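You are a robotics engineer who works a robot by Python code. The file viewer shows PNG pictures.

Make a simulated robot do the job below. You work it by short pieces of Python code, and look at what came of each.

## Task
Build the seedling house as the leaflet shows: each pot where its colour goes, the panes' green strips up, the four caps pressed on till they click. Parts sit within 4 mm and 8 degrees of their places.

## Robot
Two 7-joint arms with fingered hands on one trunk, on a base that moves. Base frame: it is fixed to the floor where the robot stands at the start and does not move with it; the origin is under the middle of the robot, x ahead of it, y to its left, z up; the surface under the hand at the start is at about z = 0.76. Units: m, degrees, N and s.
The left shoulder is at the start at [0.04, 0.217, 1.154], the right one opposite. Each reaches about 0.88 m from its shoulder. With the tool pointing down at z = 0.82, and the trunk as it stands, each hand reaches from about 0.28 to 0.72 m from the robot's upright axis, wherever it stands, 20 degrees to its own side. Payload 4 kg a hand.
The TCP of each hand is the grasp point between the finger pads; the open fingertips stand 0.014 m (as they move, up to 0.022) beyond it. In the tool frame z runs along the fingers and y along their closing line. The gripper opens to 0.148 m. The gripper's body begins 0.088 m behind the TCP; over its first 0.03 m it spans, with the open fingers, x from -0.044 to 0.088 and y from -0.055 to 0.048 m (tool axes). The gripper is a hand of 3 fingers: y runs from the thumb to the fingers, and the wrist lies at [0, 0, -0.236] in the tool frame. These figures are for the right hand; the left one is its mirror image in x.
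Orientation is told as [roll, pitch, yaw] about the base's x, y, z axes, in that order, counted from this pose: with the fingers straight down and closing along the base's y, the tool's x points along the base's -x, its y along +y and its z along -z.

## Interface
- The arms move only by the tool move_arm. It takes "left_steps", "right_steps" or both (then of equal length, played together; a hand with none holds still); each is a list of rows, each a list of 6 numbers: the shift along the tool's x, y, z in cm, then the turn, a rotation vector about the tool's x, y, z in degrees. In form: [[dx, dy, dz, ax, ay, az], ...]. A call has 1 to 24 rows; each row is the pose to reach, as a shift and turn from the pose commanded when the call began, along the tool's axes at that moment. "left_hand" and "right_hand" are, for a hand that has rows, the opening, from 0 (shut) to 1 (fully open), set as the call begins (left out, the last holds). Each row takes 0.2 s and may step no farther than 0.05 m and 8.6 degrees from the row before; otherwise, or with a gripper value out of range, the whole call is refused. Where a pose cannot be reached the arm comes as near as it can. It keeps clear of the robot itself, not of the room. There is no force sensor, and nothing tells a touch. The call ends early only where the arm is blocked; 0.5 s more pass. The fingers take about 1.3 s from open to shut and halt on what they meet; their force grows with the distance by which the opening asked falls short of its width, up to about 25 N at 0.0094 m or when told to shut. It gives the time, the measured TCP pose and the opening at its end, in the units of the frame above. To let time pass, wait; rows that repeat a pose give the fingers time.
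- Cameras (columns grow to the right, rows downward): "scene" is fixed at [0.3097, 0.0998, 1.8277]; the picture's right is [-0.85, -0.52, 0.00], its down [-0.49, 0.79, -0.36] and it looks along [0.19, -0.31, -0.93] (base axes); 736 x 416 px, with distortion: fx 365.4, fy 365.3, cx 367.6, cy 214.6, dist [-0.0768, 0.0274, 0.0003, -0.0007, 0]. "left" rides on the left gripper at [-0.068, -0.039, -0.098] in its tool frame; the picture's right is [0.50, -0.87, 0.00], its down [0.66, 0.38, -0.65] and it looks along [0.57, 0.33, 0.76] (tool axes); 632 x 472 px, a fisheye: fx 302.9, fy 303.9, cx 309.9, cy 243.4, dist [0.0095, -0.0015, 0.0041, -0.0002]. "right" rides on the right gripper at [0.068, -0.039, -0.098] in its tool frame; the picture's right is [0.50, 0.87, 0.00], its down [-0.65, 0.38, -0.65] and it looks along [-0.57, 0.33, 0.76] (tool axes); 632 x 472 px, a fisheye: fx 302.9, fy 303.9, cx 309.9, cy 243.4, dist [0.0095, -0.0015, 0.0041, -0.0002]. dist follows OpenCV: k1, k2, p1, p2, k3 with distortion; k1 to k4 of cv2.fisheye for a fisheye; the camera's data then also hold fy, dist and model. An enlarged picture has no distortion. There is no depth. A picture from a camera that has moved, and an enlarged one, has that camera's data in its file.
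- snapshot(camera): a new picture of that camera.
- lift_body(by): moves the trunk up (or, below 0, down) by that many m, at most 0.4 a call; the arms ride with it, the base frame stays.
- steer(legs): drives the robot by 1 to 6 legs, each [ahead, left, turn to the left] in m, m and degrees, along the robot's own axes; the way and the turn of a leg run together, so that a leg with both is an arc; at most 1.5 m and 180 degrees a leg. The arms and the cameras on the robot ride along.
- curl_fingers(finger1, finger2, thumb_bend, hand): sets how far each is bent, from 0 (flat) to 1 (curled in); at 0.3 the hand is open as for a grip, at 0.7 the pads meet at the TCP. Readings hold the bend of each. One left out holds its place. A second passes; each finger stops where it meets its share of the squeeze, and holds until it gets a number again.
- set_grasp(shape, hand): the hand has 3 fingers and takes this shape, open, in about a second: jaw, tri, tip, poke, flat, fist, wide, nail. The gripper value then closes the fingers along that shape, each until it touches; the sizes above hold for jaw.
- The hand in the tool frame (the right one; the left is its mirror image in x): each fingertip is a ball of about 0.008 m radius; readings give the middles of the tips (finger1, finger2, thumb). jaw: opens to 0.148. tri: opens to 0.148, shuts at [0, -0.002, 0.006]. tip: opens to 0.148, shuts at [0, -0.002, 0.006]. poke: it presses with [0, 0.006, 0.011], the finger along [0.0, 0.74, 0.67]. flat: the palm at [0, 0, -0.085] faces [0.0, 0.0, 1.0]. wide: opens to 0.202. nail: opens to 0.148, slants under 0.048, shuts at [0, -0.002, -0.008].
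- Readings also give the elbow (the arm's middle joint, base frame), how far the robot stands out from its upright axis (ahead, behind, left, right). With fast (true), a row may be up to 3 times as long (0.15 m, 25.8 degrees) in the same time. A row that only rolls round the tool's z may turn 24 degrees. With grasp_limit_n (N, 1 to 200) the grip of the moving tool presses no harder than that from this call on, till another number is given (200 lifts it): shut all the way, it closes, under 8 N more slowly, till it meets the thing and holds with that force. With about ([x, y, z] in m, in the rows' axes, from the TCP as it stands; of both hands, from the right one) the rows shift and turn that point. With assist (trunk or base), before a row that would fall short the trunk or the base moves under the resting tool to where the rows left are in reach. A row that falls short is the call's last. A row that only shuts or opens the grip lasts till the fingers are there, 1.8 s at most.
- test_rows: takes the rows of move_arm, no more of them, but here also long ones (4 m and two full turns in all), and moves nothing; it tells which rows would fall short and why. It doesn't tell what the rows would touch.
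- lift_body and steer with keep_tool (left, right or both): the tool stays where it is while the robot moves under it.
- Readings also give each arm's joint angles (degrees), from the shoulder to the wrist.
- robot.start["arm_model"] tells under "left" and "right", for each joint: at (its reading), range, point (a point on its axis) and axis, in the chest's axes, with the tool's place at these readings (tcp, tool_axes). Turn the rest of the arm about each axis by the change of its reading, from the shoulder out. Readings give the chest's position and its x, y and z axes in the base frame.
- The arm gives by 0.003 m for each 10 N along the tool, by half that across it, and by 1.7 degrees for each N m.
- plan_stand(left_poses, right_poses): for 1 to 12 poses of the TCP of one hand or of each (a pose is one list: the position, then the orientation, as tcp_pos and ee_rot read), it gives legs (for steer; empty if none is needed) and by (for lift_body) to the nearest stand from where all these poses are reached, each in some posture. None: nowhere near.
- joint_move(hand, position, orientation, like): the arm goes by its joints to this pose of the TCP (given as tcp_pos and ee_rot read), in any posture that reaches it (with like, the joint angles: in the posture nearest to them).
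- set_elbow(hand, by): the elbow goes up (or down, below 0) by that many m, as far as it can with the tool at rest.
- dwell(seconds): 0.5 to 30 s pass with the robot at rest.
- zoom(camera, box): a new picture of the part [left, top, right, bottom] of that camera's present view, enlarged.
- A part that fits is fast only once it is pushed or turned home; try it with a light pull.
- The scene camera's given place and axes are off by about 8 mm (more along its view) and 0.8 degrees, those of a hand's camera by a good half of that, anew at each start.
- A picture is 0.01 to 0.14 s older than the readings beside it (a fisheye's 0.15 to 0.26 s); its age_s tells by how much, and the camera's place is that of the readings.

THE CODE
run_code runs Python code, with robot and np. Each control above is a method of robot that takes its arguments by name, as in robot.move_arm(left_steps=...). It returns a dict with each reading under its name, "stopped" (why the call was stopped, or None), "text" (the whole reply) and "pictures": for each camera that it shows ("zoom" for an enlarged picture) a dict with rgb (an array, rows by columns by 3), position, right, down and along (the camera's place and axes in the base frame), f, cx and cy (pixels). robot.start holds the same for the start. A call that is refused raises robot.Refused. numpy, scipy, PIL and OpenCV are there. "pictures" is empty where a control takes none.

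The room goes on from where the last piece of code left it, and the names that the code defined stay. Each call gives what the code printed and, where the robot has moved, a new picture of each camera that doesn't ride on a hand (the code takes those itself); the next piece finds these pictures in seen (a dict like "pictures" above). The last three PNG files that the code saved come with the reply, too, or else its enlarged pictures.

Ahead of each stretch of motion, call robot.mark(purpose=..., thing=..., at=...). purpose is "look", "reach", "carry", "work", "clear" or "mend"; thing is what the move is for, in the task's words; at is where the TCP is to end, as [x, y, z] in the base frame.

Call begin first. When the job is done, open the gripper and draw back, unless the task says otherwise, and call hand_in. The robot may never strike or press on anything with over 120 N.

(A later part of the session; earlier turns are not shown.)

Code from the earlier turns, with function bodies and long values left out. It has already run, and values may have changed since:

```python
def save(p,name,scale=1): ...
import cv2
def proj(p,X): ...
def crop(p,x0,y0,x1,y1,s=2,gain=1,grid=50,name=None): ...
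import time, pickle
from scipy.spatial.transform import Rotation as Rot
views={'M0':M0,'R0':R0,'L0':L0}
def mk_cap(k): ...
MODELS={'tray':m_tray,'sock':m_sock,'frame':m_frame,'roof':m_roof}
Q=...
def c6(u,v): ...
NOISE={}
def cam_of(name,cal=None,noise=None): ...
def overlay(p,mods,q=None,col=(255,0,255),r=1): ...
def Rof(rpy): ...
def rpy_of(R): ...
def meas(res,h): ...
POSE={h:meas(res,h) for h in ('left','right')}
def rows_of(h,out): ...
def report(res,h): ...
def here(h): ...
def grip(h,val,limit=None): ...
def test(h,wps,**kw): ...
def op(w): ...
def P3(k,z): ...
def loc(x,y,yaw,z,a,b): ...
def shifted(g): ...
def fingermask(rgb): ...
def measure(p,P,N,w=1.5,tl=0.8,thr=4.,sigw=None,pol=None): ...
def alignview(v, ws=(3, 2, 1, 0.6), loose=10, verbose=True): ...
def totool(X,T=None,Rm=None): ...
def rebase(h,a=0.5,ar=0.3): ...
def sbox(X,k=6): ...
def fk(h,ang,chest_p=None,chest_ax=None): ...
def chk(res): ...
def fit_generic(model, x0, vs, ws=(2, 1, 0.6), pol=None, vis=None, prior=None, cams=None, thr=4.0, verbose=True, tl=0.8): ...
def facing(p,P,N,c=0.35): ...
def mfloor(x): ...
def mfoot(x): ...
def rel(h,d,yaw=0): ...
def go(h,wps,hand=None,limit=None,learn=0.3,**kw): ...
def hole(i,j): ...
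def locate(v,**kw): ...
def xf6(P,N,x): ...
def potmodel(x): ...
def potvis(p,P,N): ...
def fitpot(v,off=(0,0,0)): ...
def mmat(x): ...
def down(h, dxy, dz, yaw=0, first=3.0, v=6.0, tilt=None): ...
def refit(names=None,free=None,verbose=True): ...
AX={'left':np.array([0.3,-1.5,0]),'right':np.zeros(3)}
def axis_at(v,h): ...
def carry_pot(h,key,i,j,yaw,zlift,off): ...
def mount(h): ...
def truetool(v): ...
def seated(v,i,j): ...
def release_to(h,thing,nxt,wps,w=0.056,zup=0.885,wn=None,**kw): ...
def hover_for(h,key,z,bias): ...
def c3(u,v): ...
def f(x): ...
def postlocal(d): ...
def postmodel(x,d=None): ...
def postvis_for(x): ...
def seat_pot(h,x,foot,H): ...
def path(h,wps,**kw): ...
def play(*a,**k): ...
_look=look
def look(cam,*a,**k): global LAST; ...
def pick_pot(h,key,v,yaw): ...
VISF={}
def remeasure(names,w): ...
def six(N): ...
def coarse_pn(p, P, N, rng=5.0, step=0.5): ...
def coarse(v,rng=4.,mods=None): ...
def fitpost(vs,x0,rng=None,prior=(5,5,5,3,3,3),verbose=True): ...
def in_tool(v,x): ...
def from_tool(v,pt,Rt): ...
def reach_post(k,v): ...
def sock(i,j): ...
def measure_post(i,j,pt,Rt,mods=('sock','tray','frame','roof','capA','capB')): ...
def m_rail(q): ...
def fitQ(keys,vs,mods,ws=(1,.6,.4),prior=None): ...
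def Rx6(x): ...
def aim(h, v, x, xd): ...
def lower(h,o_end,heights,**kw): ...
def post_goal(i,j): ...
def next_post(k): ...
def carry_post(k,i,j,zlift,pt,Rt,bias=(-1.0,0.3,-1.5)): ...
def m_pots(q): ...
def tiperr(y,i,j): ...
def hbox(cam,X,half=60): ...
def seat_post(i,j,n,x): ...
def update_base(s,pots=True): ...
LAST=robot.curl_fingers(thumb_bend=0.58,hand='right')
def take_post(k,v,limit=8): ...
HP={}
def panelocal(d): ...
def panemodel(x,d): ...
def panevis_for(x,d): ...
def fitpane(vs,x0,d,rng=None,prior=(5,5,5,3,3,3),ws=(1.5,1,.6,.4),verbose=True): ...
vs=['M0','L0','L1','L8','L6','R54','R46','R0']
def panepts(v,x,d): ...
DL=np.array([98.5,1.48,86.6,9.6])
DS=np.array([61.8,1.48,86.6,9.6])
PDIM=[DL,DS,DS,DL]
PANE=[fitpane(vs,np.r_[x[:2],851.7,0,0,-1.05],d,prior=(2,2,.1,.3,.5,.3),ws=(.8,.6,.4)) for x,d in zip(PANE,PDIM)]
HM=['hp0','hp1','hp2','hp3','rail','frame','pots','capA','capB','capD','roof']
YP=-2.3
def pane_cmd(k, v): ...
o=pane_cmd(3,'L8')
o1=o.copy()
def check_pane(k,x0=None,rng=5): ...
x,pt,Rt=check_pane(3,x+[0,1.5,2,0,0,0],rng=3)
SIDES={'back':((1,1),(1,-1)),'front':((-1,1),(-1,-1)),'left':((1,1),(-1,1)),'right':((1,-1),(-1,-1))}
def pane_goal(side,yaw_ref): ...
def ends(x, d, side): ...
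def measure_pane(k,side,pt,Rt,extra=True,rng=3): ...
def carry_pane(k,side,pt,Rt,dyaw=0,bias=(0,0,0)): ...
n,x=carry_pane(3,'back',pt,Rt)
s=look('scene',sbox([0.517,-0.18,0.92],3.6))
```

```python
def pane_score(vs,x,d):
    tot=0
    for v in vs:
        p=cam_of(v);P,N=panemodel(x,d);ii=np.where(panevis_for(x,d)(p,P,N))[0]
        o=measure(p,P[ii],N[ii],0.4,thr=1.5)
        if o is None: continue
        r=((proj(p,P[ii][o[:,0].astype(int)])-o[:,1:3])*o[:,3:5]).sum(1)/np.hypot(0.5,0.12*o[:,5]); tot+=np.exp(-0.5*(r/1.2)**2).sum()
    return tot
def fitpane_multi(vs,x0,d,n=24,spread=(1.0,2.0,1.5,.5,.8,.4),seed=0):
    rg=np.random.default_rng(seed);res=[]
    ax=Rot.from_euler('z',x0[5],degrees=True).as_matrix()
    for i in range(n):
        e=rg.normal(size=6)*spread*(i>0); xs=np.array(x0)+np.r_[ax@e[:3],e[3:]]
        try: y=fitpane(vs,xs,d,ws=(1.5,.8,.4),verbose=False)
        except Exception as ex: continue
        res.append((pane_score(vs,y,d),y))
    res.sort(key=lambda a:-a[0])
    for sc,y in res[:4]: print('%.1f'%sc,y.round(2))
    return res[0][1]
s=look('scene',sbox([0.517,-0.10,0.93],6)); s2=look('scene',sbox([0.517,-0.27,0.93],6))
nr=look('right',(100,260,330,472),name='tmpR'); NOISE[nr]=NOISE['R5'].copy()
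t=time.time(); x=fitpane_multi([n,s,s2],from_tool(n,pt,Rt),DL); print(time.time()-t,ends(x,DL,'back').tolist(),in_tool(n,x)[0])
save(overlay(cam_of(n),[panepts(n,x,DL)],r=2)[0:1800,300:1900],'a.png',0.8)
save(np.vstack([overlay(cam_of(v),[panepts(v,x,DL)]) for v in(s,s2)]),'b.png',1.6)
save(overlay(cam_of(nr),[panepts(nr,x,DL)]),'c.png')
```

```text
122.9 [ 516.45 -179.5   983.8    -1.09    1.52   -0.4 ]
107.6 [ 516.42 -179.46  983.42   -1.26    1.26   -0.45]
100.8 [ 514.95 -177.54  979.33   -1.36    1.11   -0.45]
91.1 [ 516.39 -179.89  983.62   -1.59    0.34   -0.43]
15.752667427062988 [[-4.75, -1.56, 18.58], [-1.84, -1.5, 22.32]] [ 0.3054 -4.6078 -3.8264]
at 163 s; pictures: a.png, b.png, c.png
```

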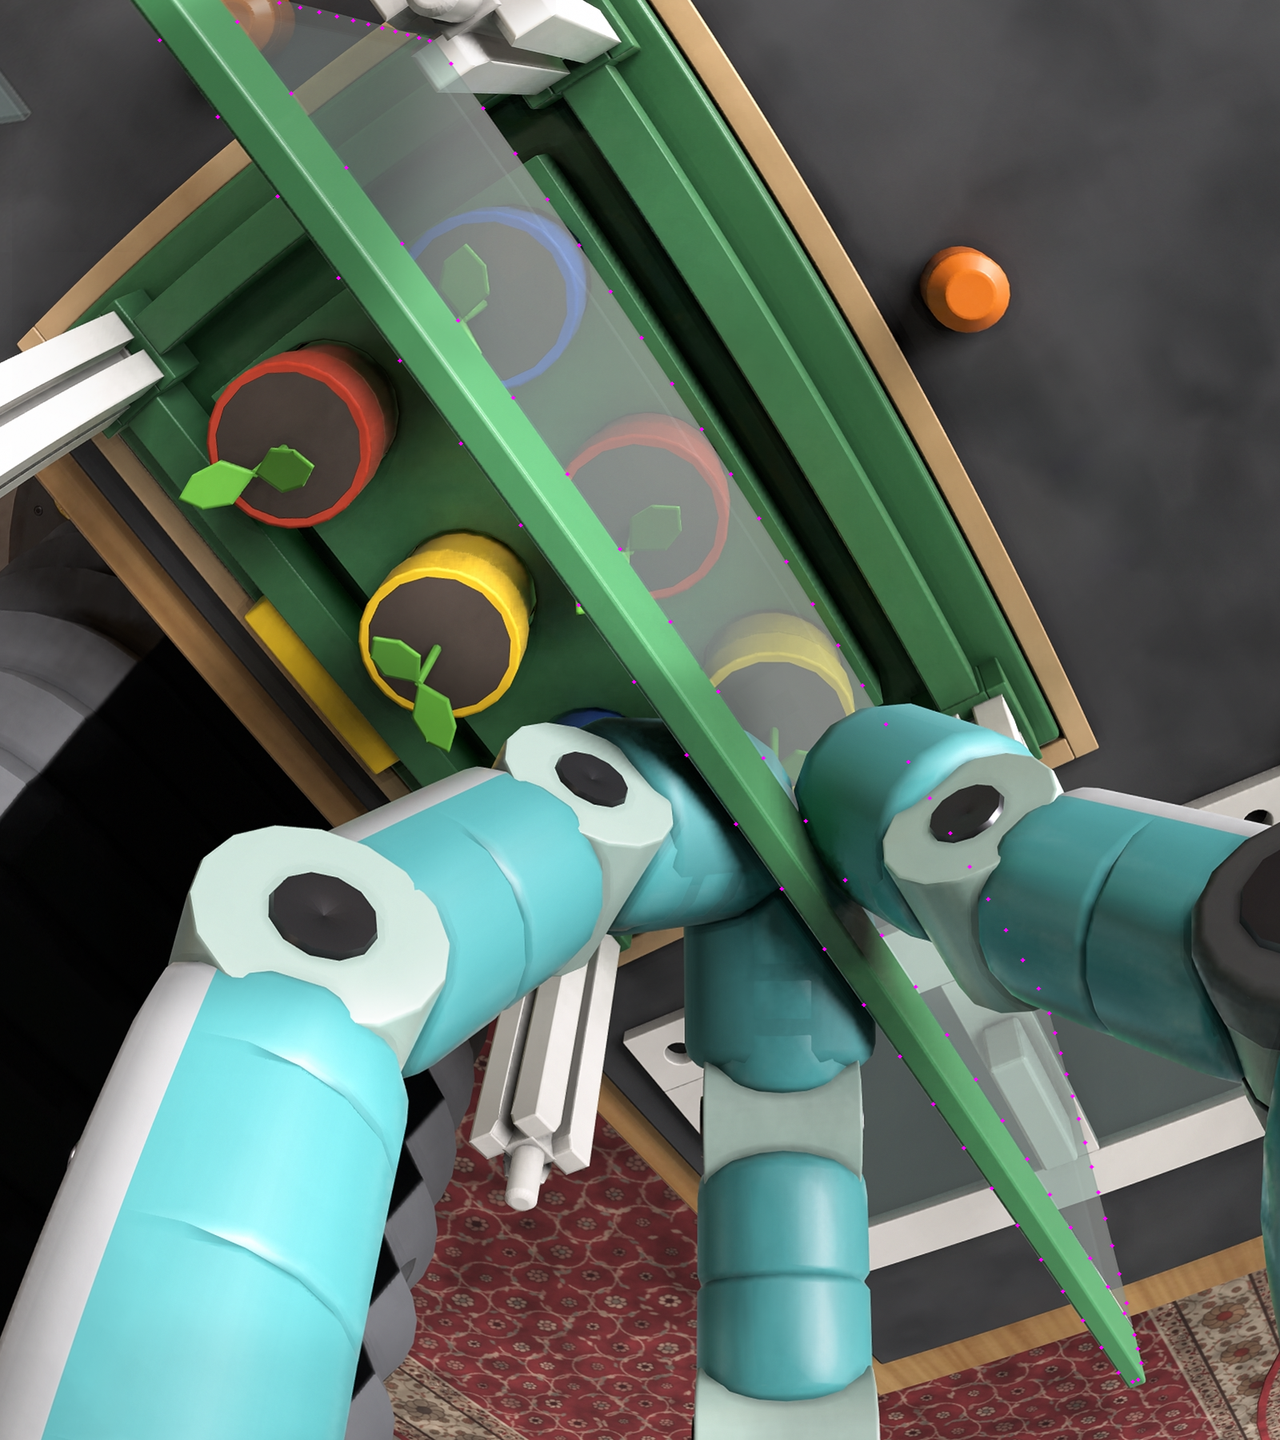

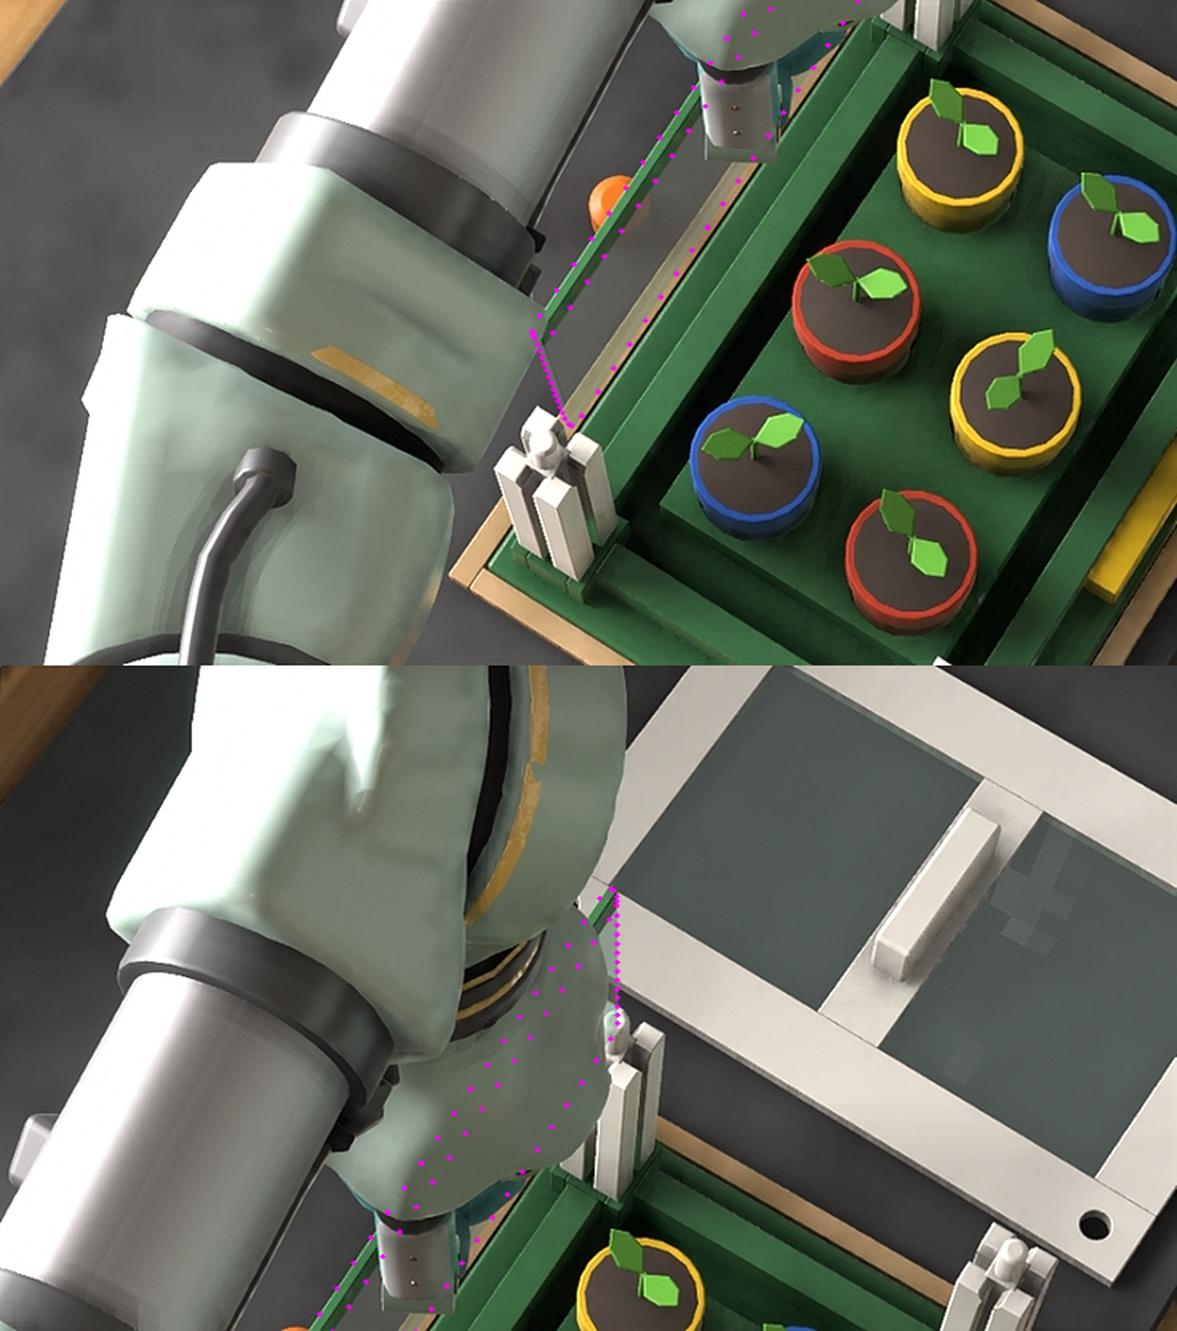

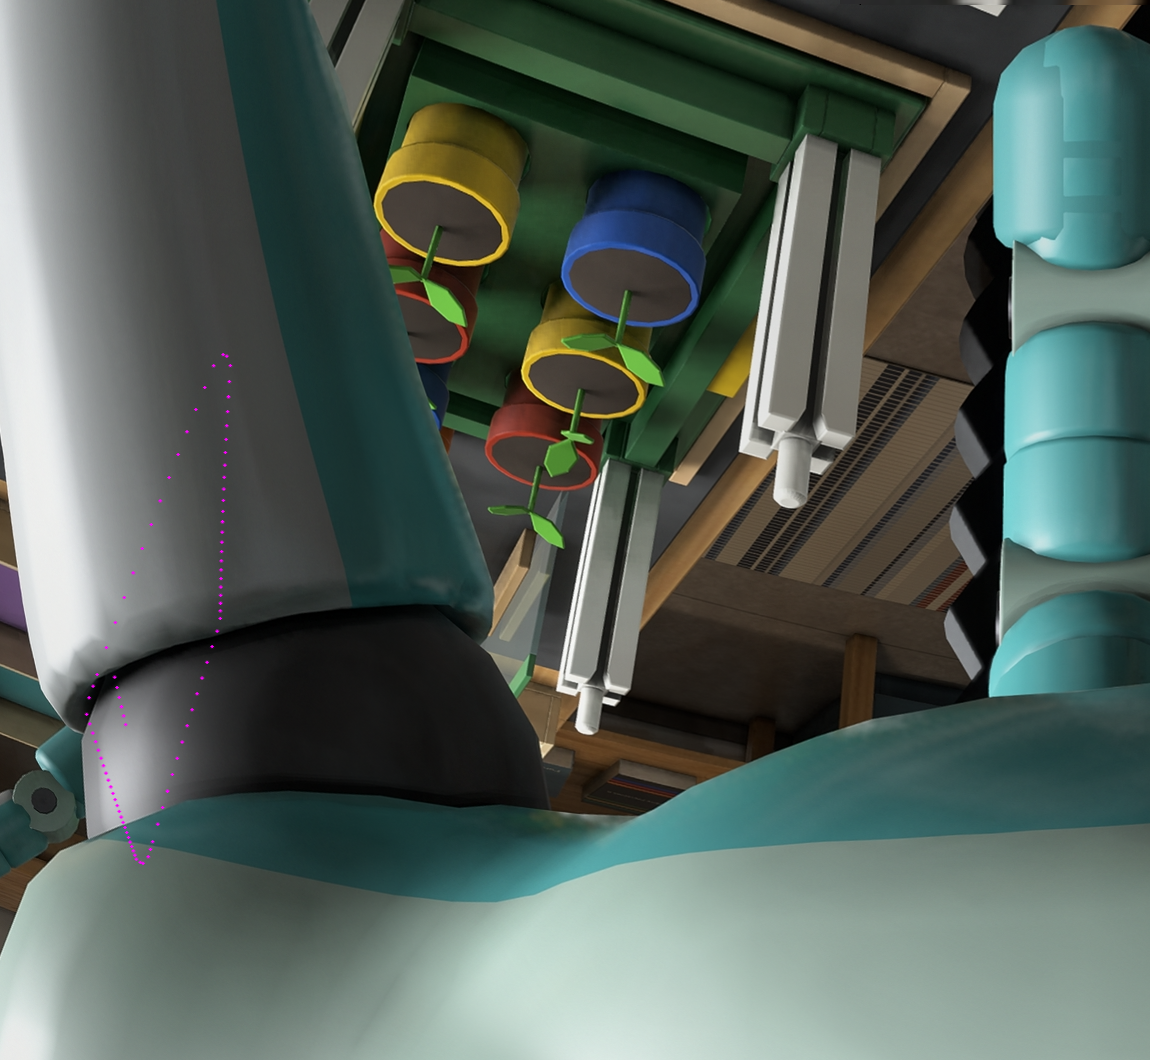

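```python
def side(v,X,half,sc,x,d,gain=1.3):
    p=cam_of(v);u=proj(p,X)[0].astype(int);H_,W_=p['rgb'].shape[:2]
    x0=int(np.clip(u[0]-half[0],0,W_-2*half[0]));y0=int(np.clip(u[1]-half[1],0,H_-2*half[1]))
    im=crop(p,x0,y0,x0+2*half[0],y0+2*half[1],sc,gain,grid=20 if sc>4 else 50)
    for q in proj(p,panepts(v,x,d)):
        c=((q-[x0,y0])+.5)*sc-.5
        if 0<c[0]<im.shape[1] and 0<c[1]<im.shape[0]: cv2.circle(im,(int(c[0]),int(c[1])),2,(255,0,255),-1)
    return im
def corner(x,d,sy,z): return (x[:3]+Rx6(x)@[0,sy*d[0],-z])/1000
save(side(n,corner(x,DL,1,50),(300,160),2.4,x,DL),'a.png')
save(np.hstack([side(s,corner(x,DL,1,40),(55,75),7,x,DL),side(s2,corner(x,DL,-1,40),(45,75),7,x,DL,1.0)]),'b.png')
save(side(n,corner(x,DL,-1,25),(150,230),2.6,x,DL),'c.png')
```

```text
at 163 s; pictures: a.png, b.png, c.png
```

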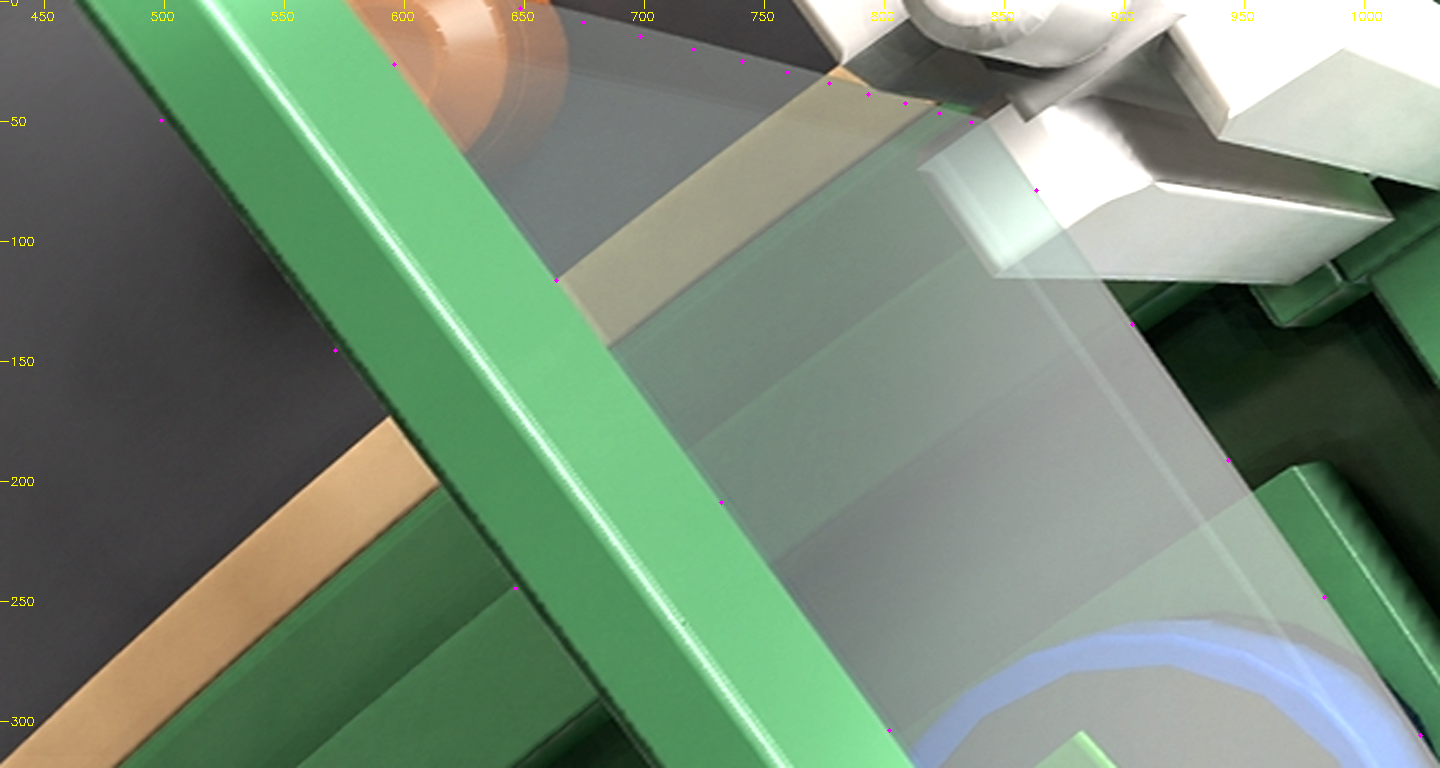

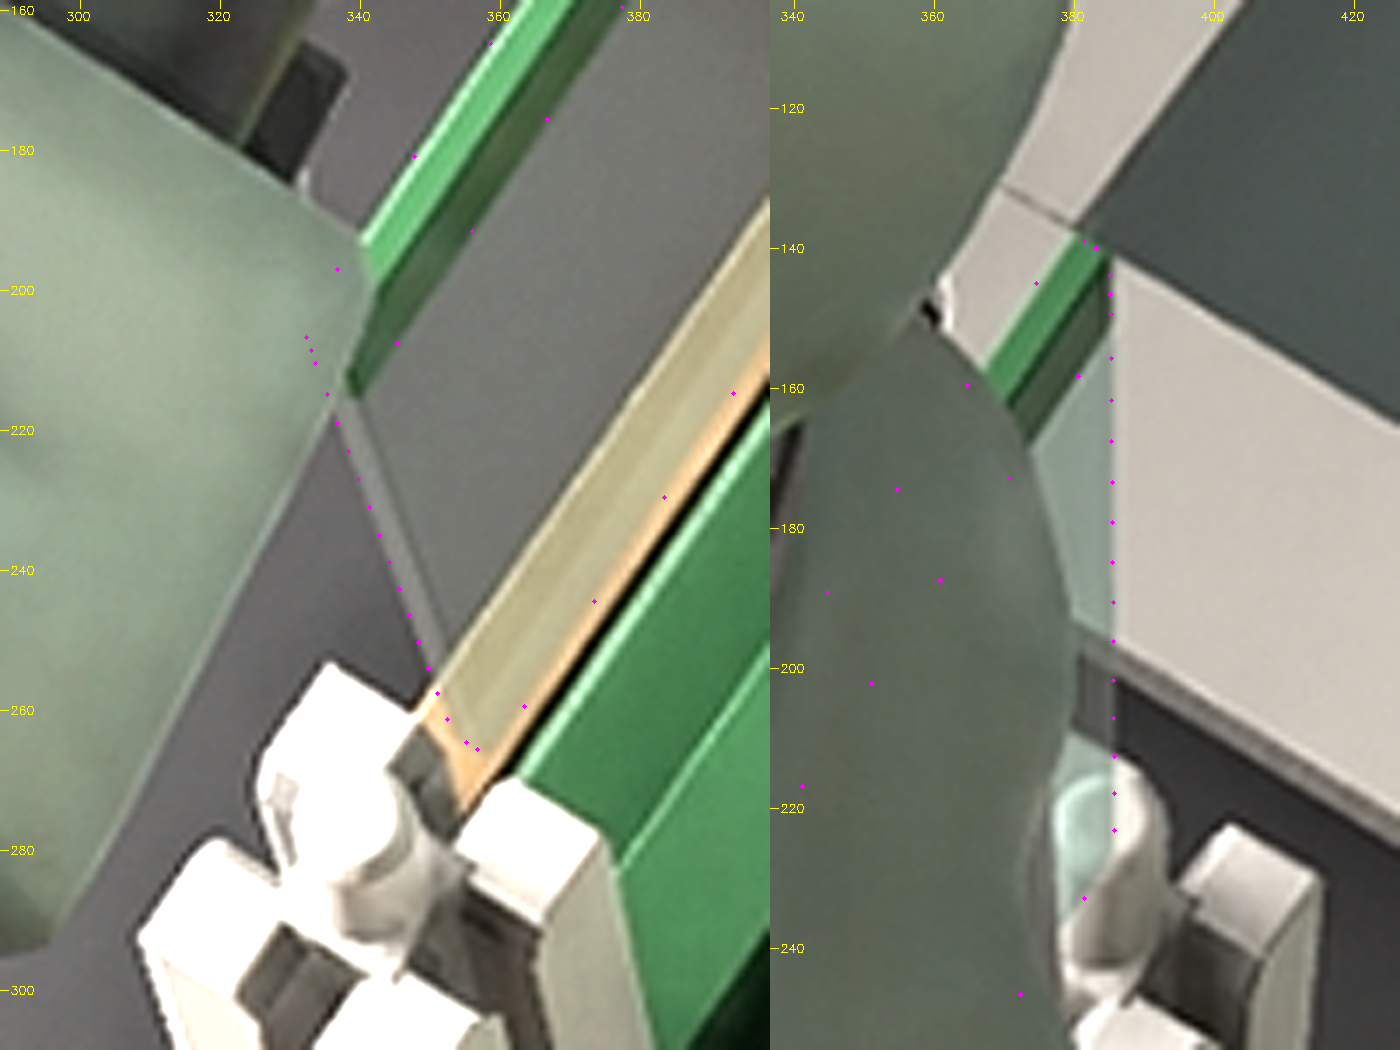

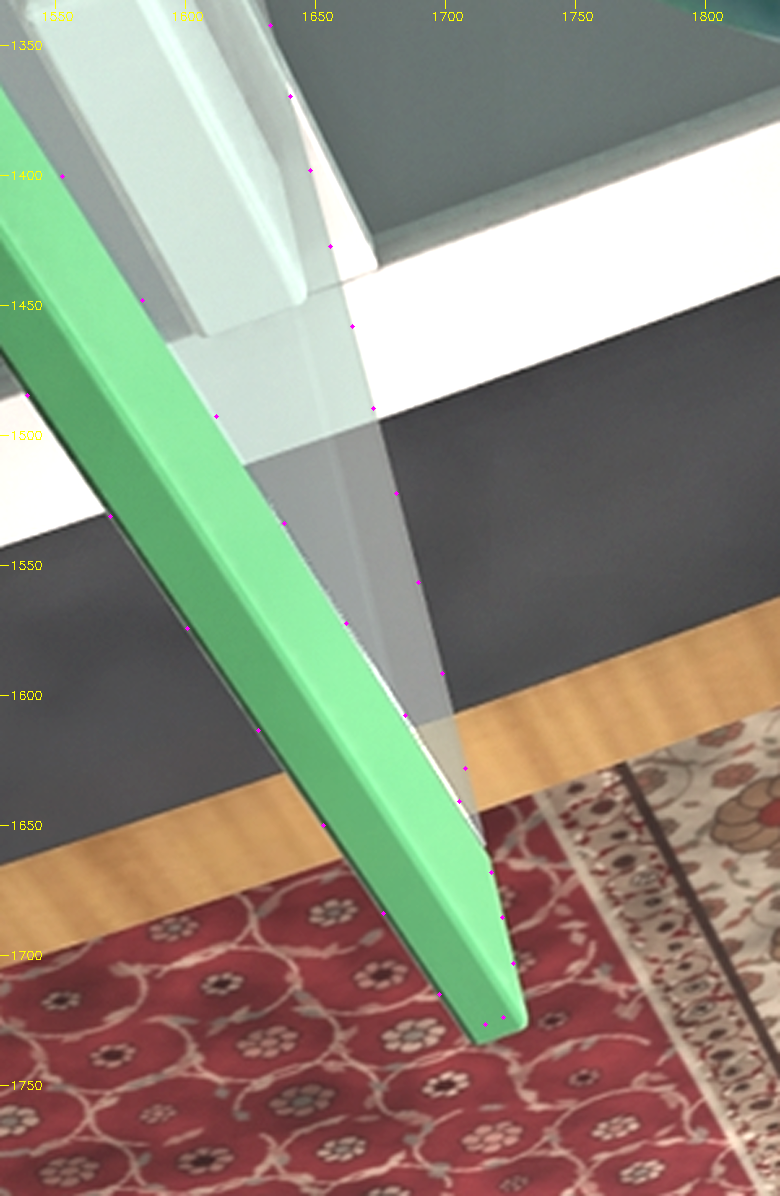

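```python
g=pane_goal('back',x[5]); oe=aim('left',n,x,g); print(g.round(2),oe.round(4),here('left').round(4))
pt,Rt=in_tool(n,x)
robot.mark(purpose='carry',thing='long pane',at=[float(a) for a in oe[:3]])
o0=here('left'); om=oe.copy(); om[2]+=0.108
rows=[(o0+om)/2,om]
for z in (104,99,95,92): o=oe.copy(); o[2]+=z/1000; rows.append(o)
r=play('left',np.array(rows)); print(r['stopped'])
d=PDIM[3]
n=look('left',(60,0,560,420),HM); locate(n); views[n]['cmd']=POSE['left']
s=look('scene',sbox(np.r_[HP[(1,1)][:2],910]/1000)); s2=look('scene',sbox(np.r_[HP[(1,-1)][:2],910]/1000))
x=fitpane_multi([n,s,s2],from_tool(n,pt,Rt),d); print(ends(x,d,'back'), from_tool(n,pt,Rt).round(2))
save(overlay(cam_of(n),[panepts(n,x,d)],r=2),'a.png',0.6)
save(np.hstack([side(v,(x[:3]+Rx6(x)@[0,s_*d[0],-d[2]+10])/1000,(70,70),4,x,d) for v,s_ in[(n,1),(n,-1)]]),'b.png')
save(np.hstack([side(v,(x[:3]+Rx6(x)@[0,s_*d[0],-d[2]+10])/1000,(70,70),4,x,d) for v,s_ in[(s,1),(s2,-1)]]),'c.png')
```

```text
[ 517.46 -179.68  875.68    0.      0.     -1.22] [ 0.5136 -0.1804  0.8732 -1.3221 -1.2612 88.0655] [ 0.5125 -0.1803  0.9814  0.1867 -0.1517 88.8775]
left t=164.5 tcp [ 0.5145 -0.1812  0.9648] [-1.3, -1.2, 88.0] err mm [ 0.9 -0.8 -0.4] deg [-0.06  0.02 -0.07] w 0.0011 stopped: None
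None
L86 offset [-1.24 -1.87  0.6   0.03 -0.06  0.05] n 714 med 0.52 inl 0.83
  true - read (world mm) [-0.47  1.56 -1.66]
115.1 [ 518.89 -179.78  967.16    0.      0.23   -1.69]
114.6 [ 518.87 -179.88  966.99    0.15    0.22   -1.69]
114.4 [ 518.89 -179.87  967.16    0.02    0.23   -1.69]
114.3 [ 518.89 -179.84  967.16    0.02    0.23   -1.69]
[[ 1.91 -0.07  3.77]
 [ 0.28 -0.06  3.76]] [ 518.67 -179.79  966.74   -0.11   -0.06   -1.29]
at 165 s; pictures: scene, a.png, b.png, c.png
```

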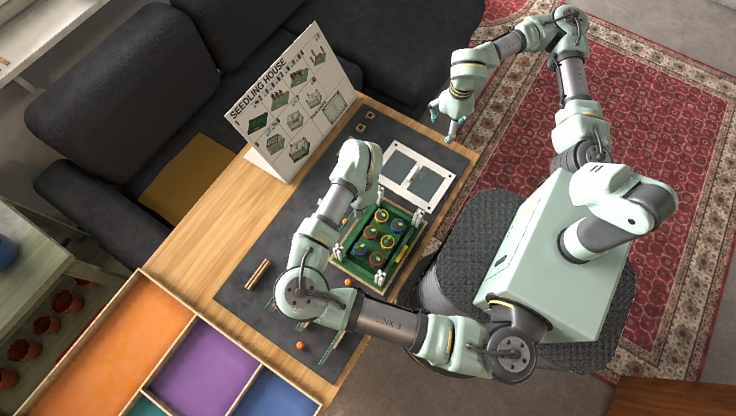

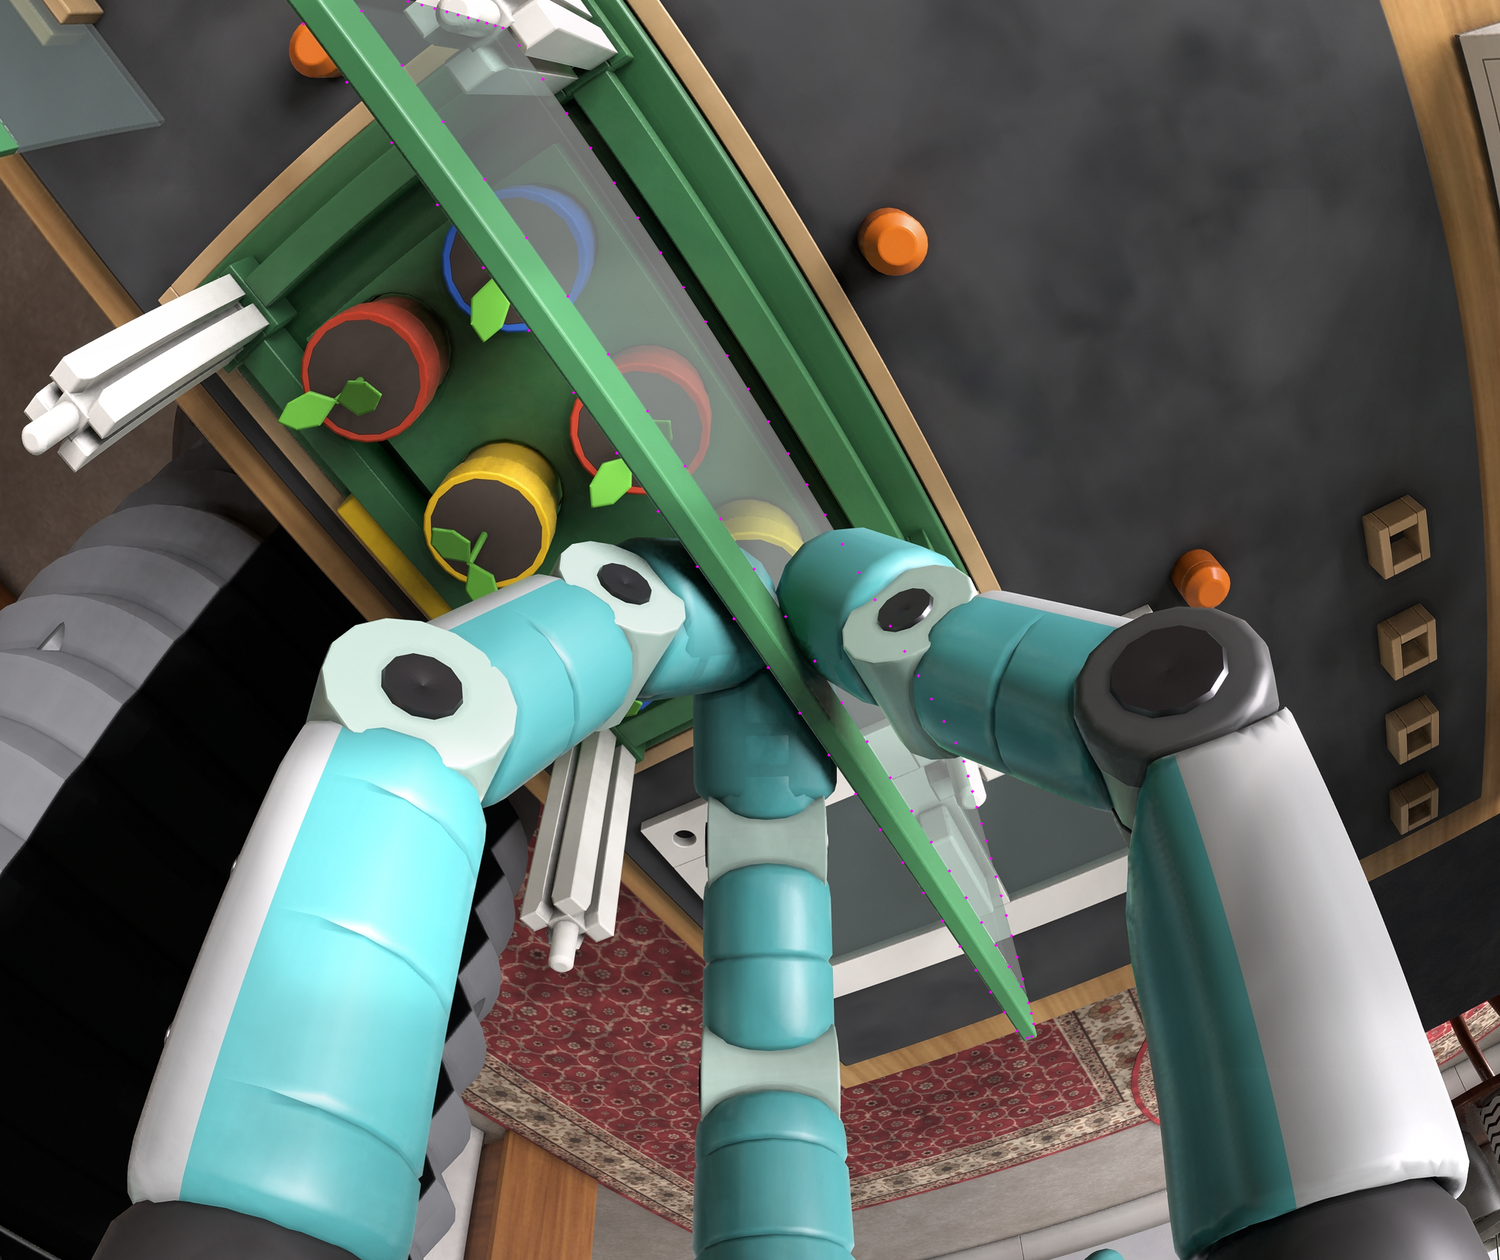

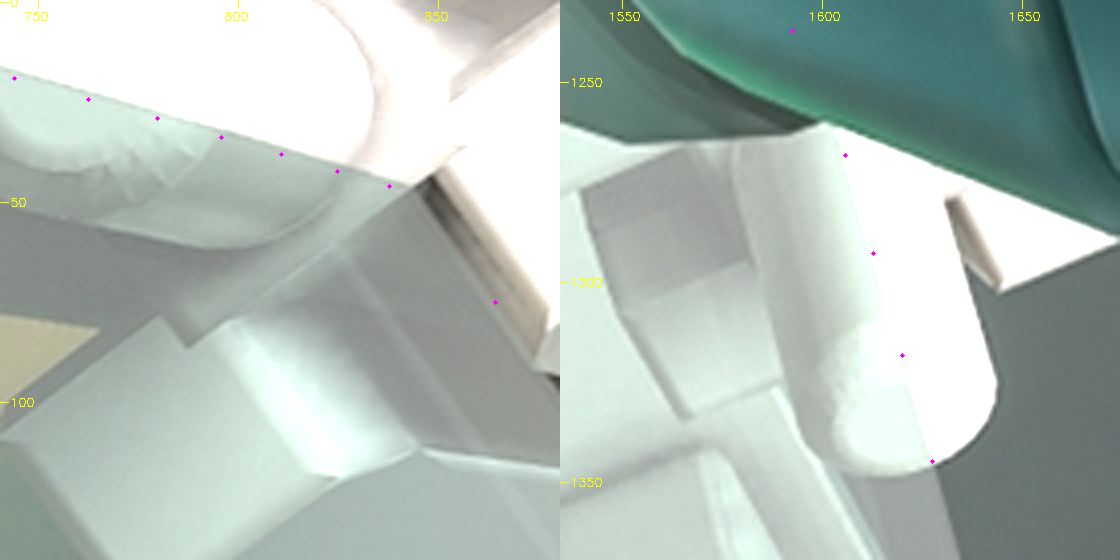

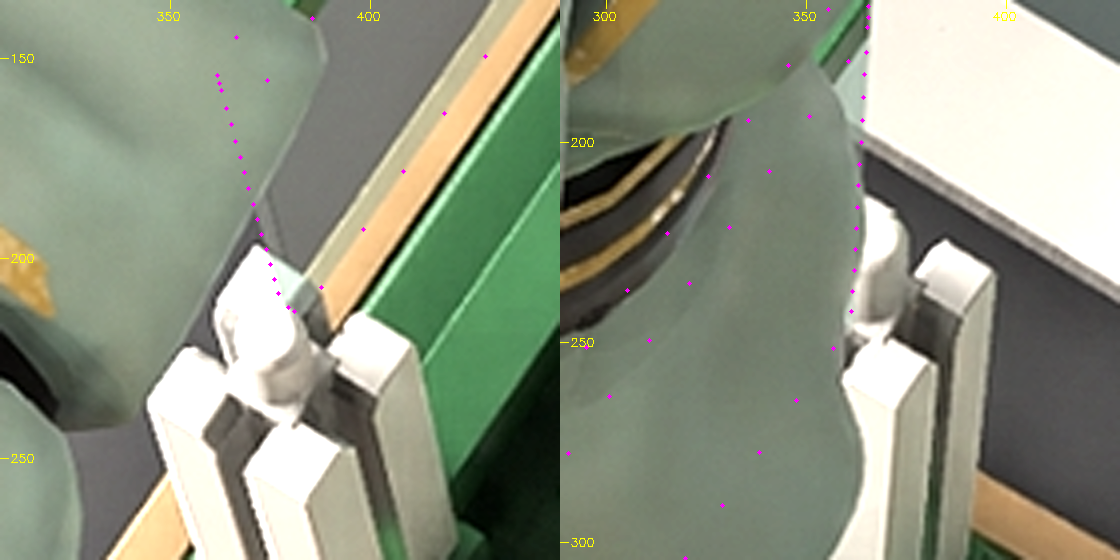

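```python
g=pane_goal('back',x[5]); oe=aim('left',n,x,g); print(g.round(2),oe.round(4),here('left').round(4))
pt,Rt=in_tool(n,x)
robot.mark(purpose='carry',thing='long pane',at=[float(a) for a in oe[:3]])
r=lower('left',oe,[91,89.5,87.5,85,82,78,73]); print(r['stopped'])
n=look('left',(60,0,560,420),HM); locate(n); views[n]['cmd']=POSE['left']
s=look('scene',sbox(np.r_[HP[(1,1)][:2],900]/1000)); s2=look('scene',sbox(np.r_[HP[(1,-1)][:2],900]/1000))
x=fitpane_multi([n,s,s2],from_tool(n,pt,Rt),d,n=10); print(ends(x,d,'back'), from_tool(n,pt,Rt).round(2))
save(overlay(cam_of(n),[panepts(n,x,d)],r=2),'a.png',0.6)
save(np.hstack([side(v,(np.r_[HP[(1,s_)][:2],875])/1000,(90,90),3,x,d,1.0) for v,s_ in[(n,1),(n,-1),(s,1)]]),'b.png')
```

```text
[ 517.46 -179.68  875.68    0.      0.     -1.22] [ 0.5122 -0.1803  0.8737 -1.5488 -1.2587 88.5439] [ 0.5136 -0.1804  0.9652 -1.3221 -1.2612 88.0655]
left t=166.8 tcp [ 0.5126 -0.1802  0.9476] [-1.3, -1.3, 88.7] err mm [0.4 0.1 0.9] deg [0.05 0.25 0.16] w 0.0011 stopped: None
None
L89 offset [-1.87 -1.28  1.71 -0.02  0.02 -0.  ] n 718 med 0.54 inl 0.83
  true - read (world mm) [-1.62  0.89 -2.16]
117.7 [ 517.08 -179.13  948.53   -0.02    0.16   -1.14]
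117.2 [ 517.07 -179.26  948.44    0.06    0.15   -1.15]
117.2 [ 517.06 -179.26  948.42    0.06    0.15   -1.15]
117.1 [ 517.06 -179.25  948.43    0.05    0.15   -1.15]
[[ -0.76   0.5  -14.91]
 [ -0.5    0.5  -14.84]] [ 517.05 -179.31  948.33   -0.04    0.26   -1.19]
at 167 s; pictures: scene, a.png, b.png
```

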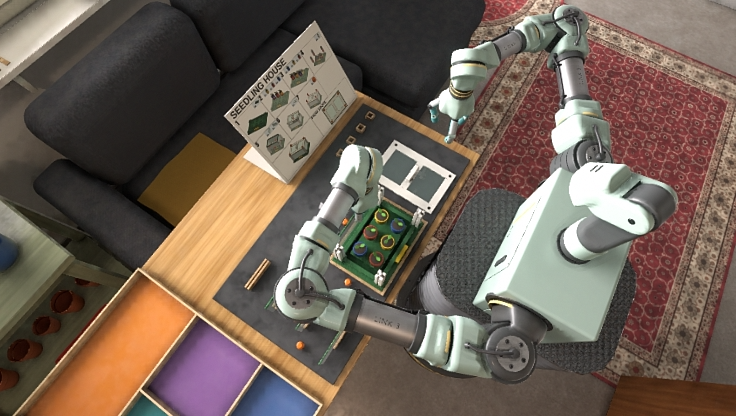

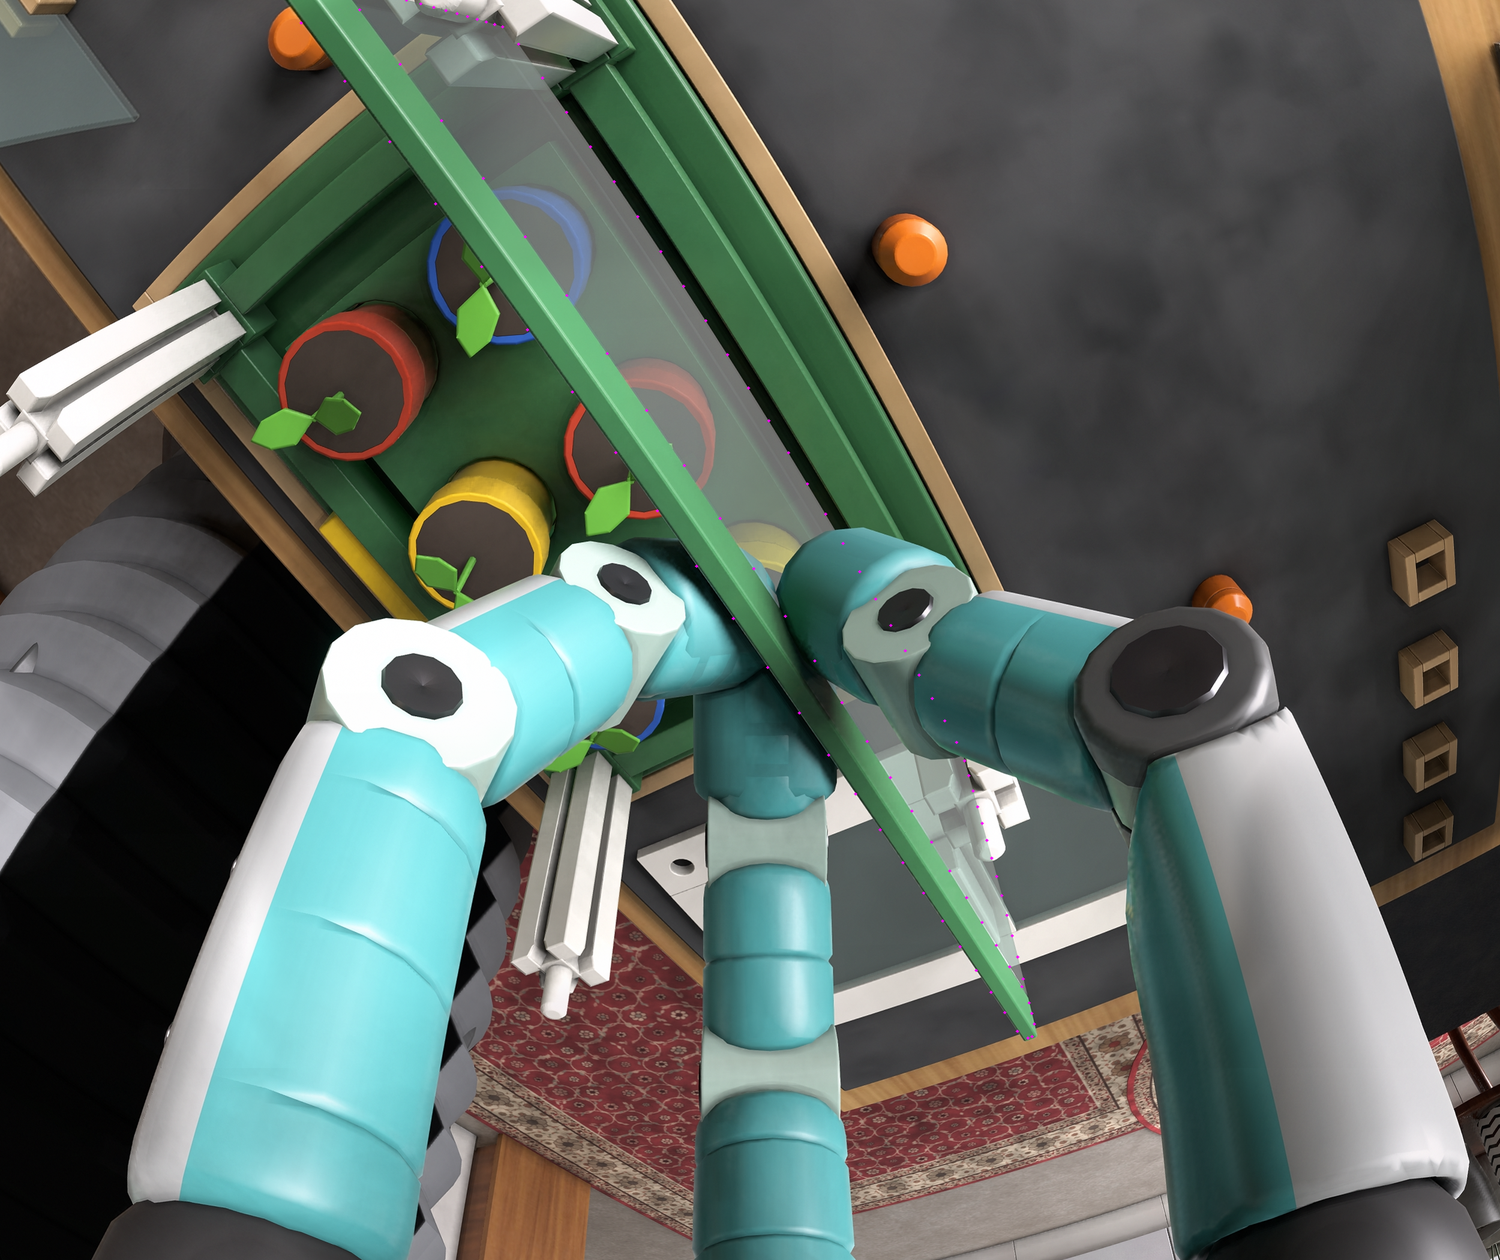

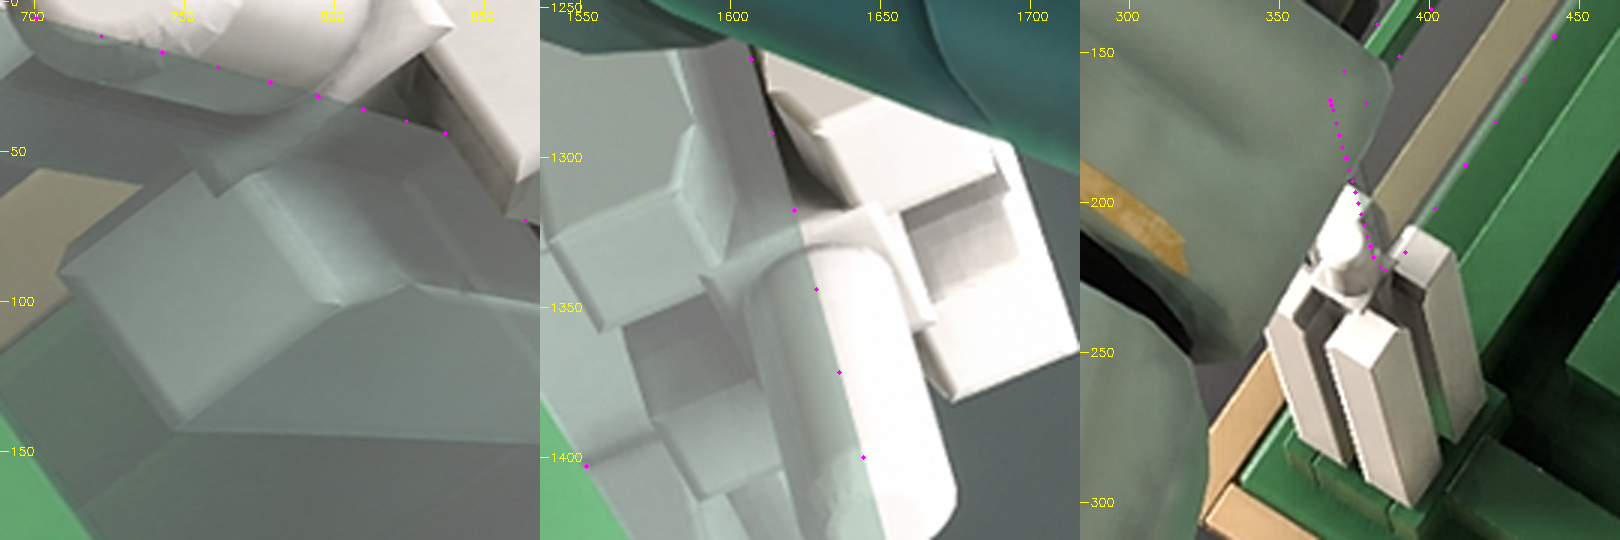

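```python
g=pane_goal('back',x[5]); oe=aim('left',n,x,g); print(g.round(2),oe.round(4),here('left').round(4))
pt,Rt=in_tool(n,x)
robot.mark(purpose='carry',thing='long pane',at=[float(a) for a in oe[:3]])
r=lower('left',oe,[69,63,55,46,37,28,20,13,8,4,1.5,0]); print(r['stopped'])
n=look('left',(60,0,560,420),HM); locate(n); views[n]['cmd']=POSE['left']
s=look('scene',sbox(np.r_[HP[(1,1)][:2],840]/1000)); s2=look('scene',sbox(np.r_[HP[(1,-1)][:2],840]/1000))
x=fitpane_multi([n,s,s2],from_tool(n,pt,Rt),d,n=10); print(ends(x,d,'back'), from_tool(n,pt,Rt).round(2))
save(overlay(cam_of(n),[panepts(n,x,d)],r=2),'a.png',0.6)
save(np.vstack([overlay(cam_of(v),[panepts(v,x,d)],r=1) for v in(s,s2)]),'b.png')
```

```text
[ 517.46 -179.68  875.68    0.      0.     -1.22] [ 0.5126 -0.1809  0.8738 -1.7075 -1.2783 88.4724] [ 0.5122 -0.1803  0.9467 -1.5488 -1.2587 88.5439]
left t=170.1 tcp [ 0.5128 -0.1801  0.8732] [-1.7, -1.4, 88.6] err mm [ 0.2  0.8 -0.6] deg [0.12 0.   0.13] w 0.0011 stopped: None
None
L92 offset [-1.68 -1.35  0.11  0.02  0.08 -0.03] n 647 med 0.79 inl 0.78
  true - read (world mm) [-0.91  1.71 -0.95]
125.8 [ 517.19 -184.37  874.83    0.78   -0.03   -1.34]
111.9 [ 517.44 -181.64  875.53    0.08    0.03   -1.19]
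105.9 [ 517.64 -178.89  876.05   -0.34    0.04   -1.06]
105.6 [ 517.66 -178.77  876.1    -0.34    0.05   -1.06]
[[  0.08  -3.52 -87.22]
 [ -0.34  -3.5  -89.91]] [ 517.66 -179.37  876.27    0.2    -0.22   -1.12]
at 171 s; pictures: scene, a.png, b.png
```

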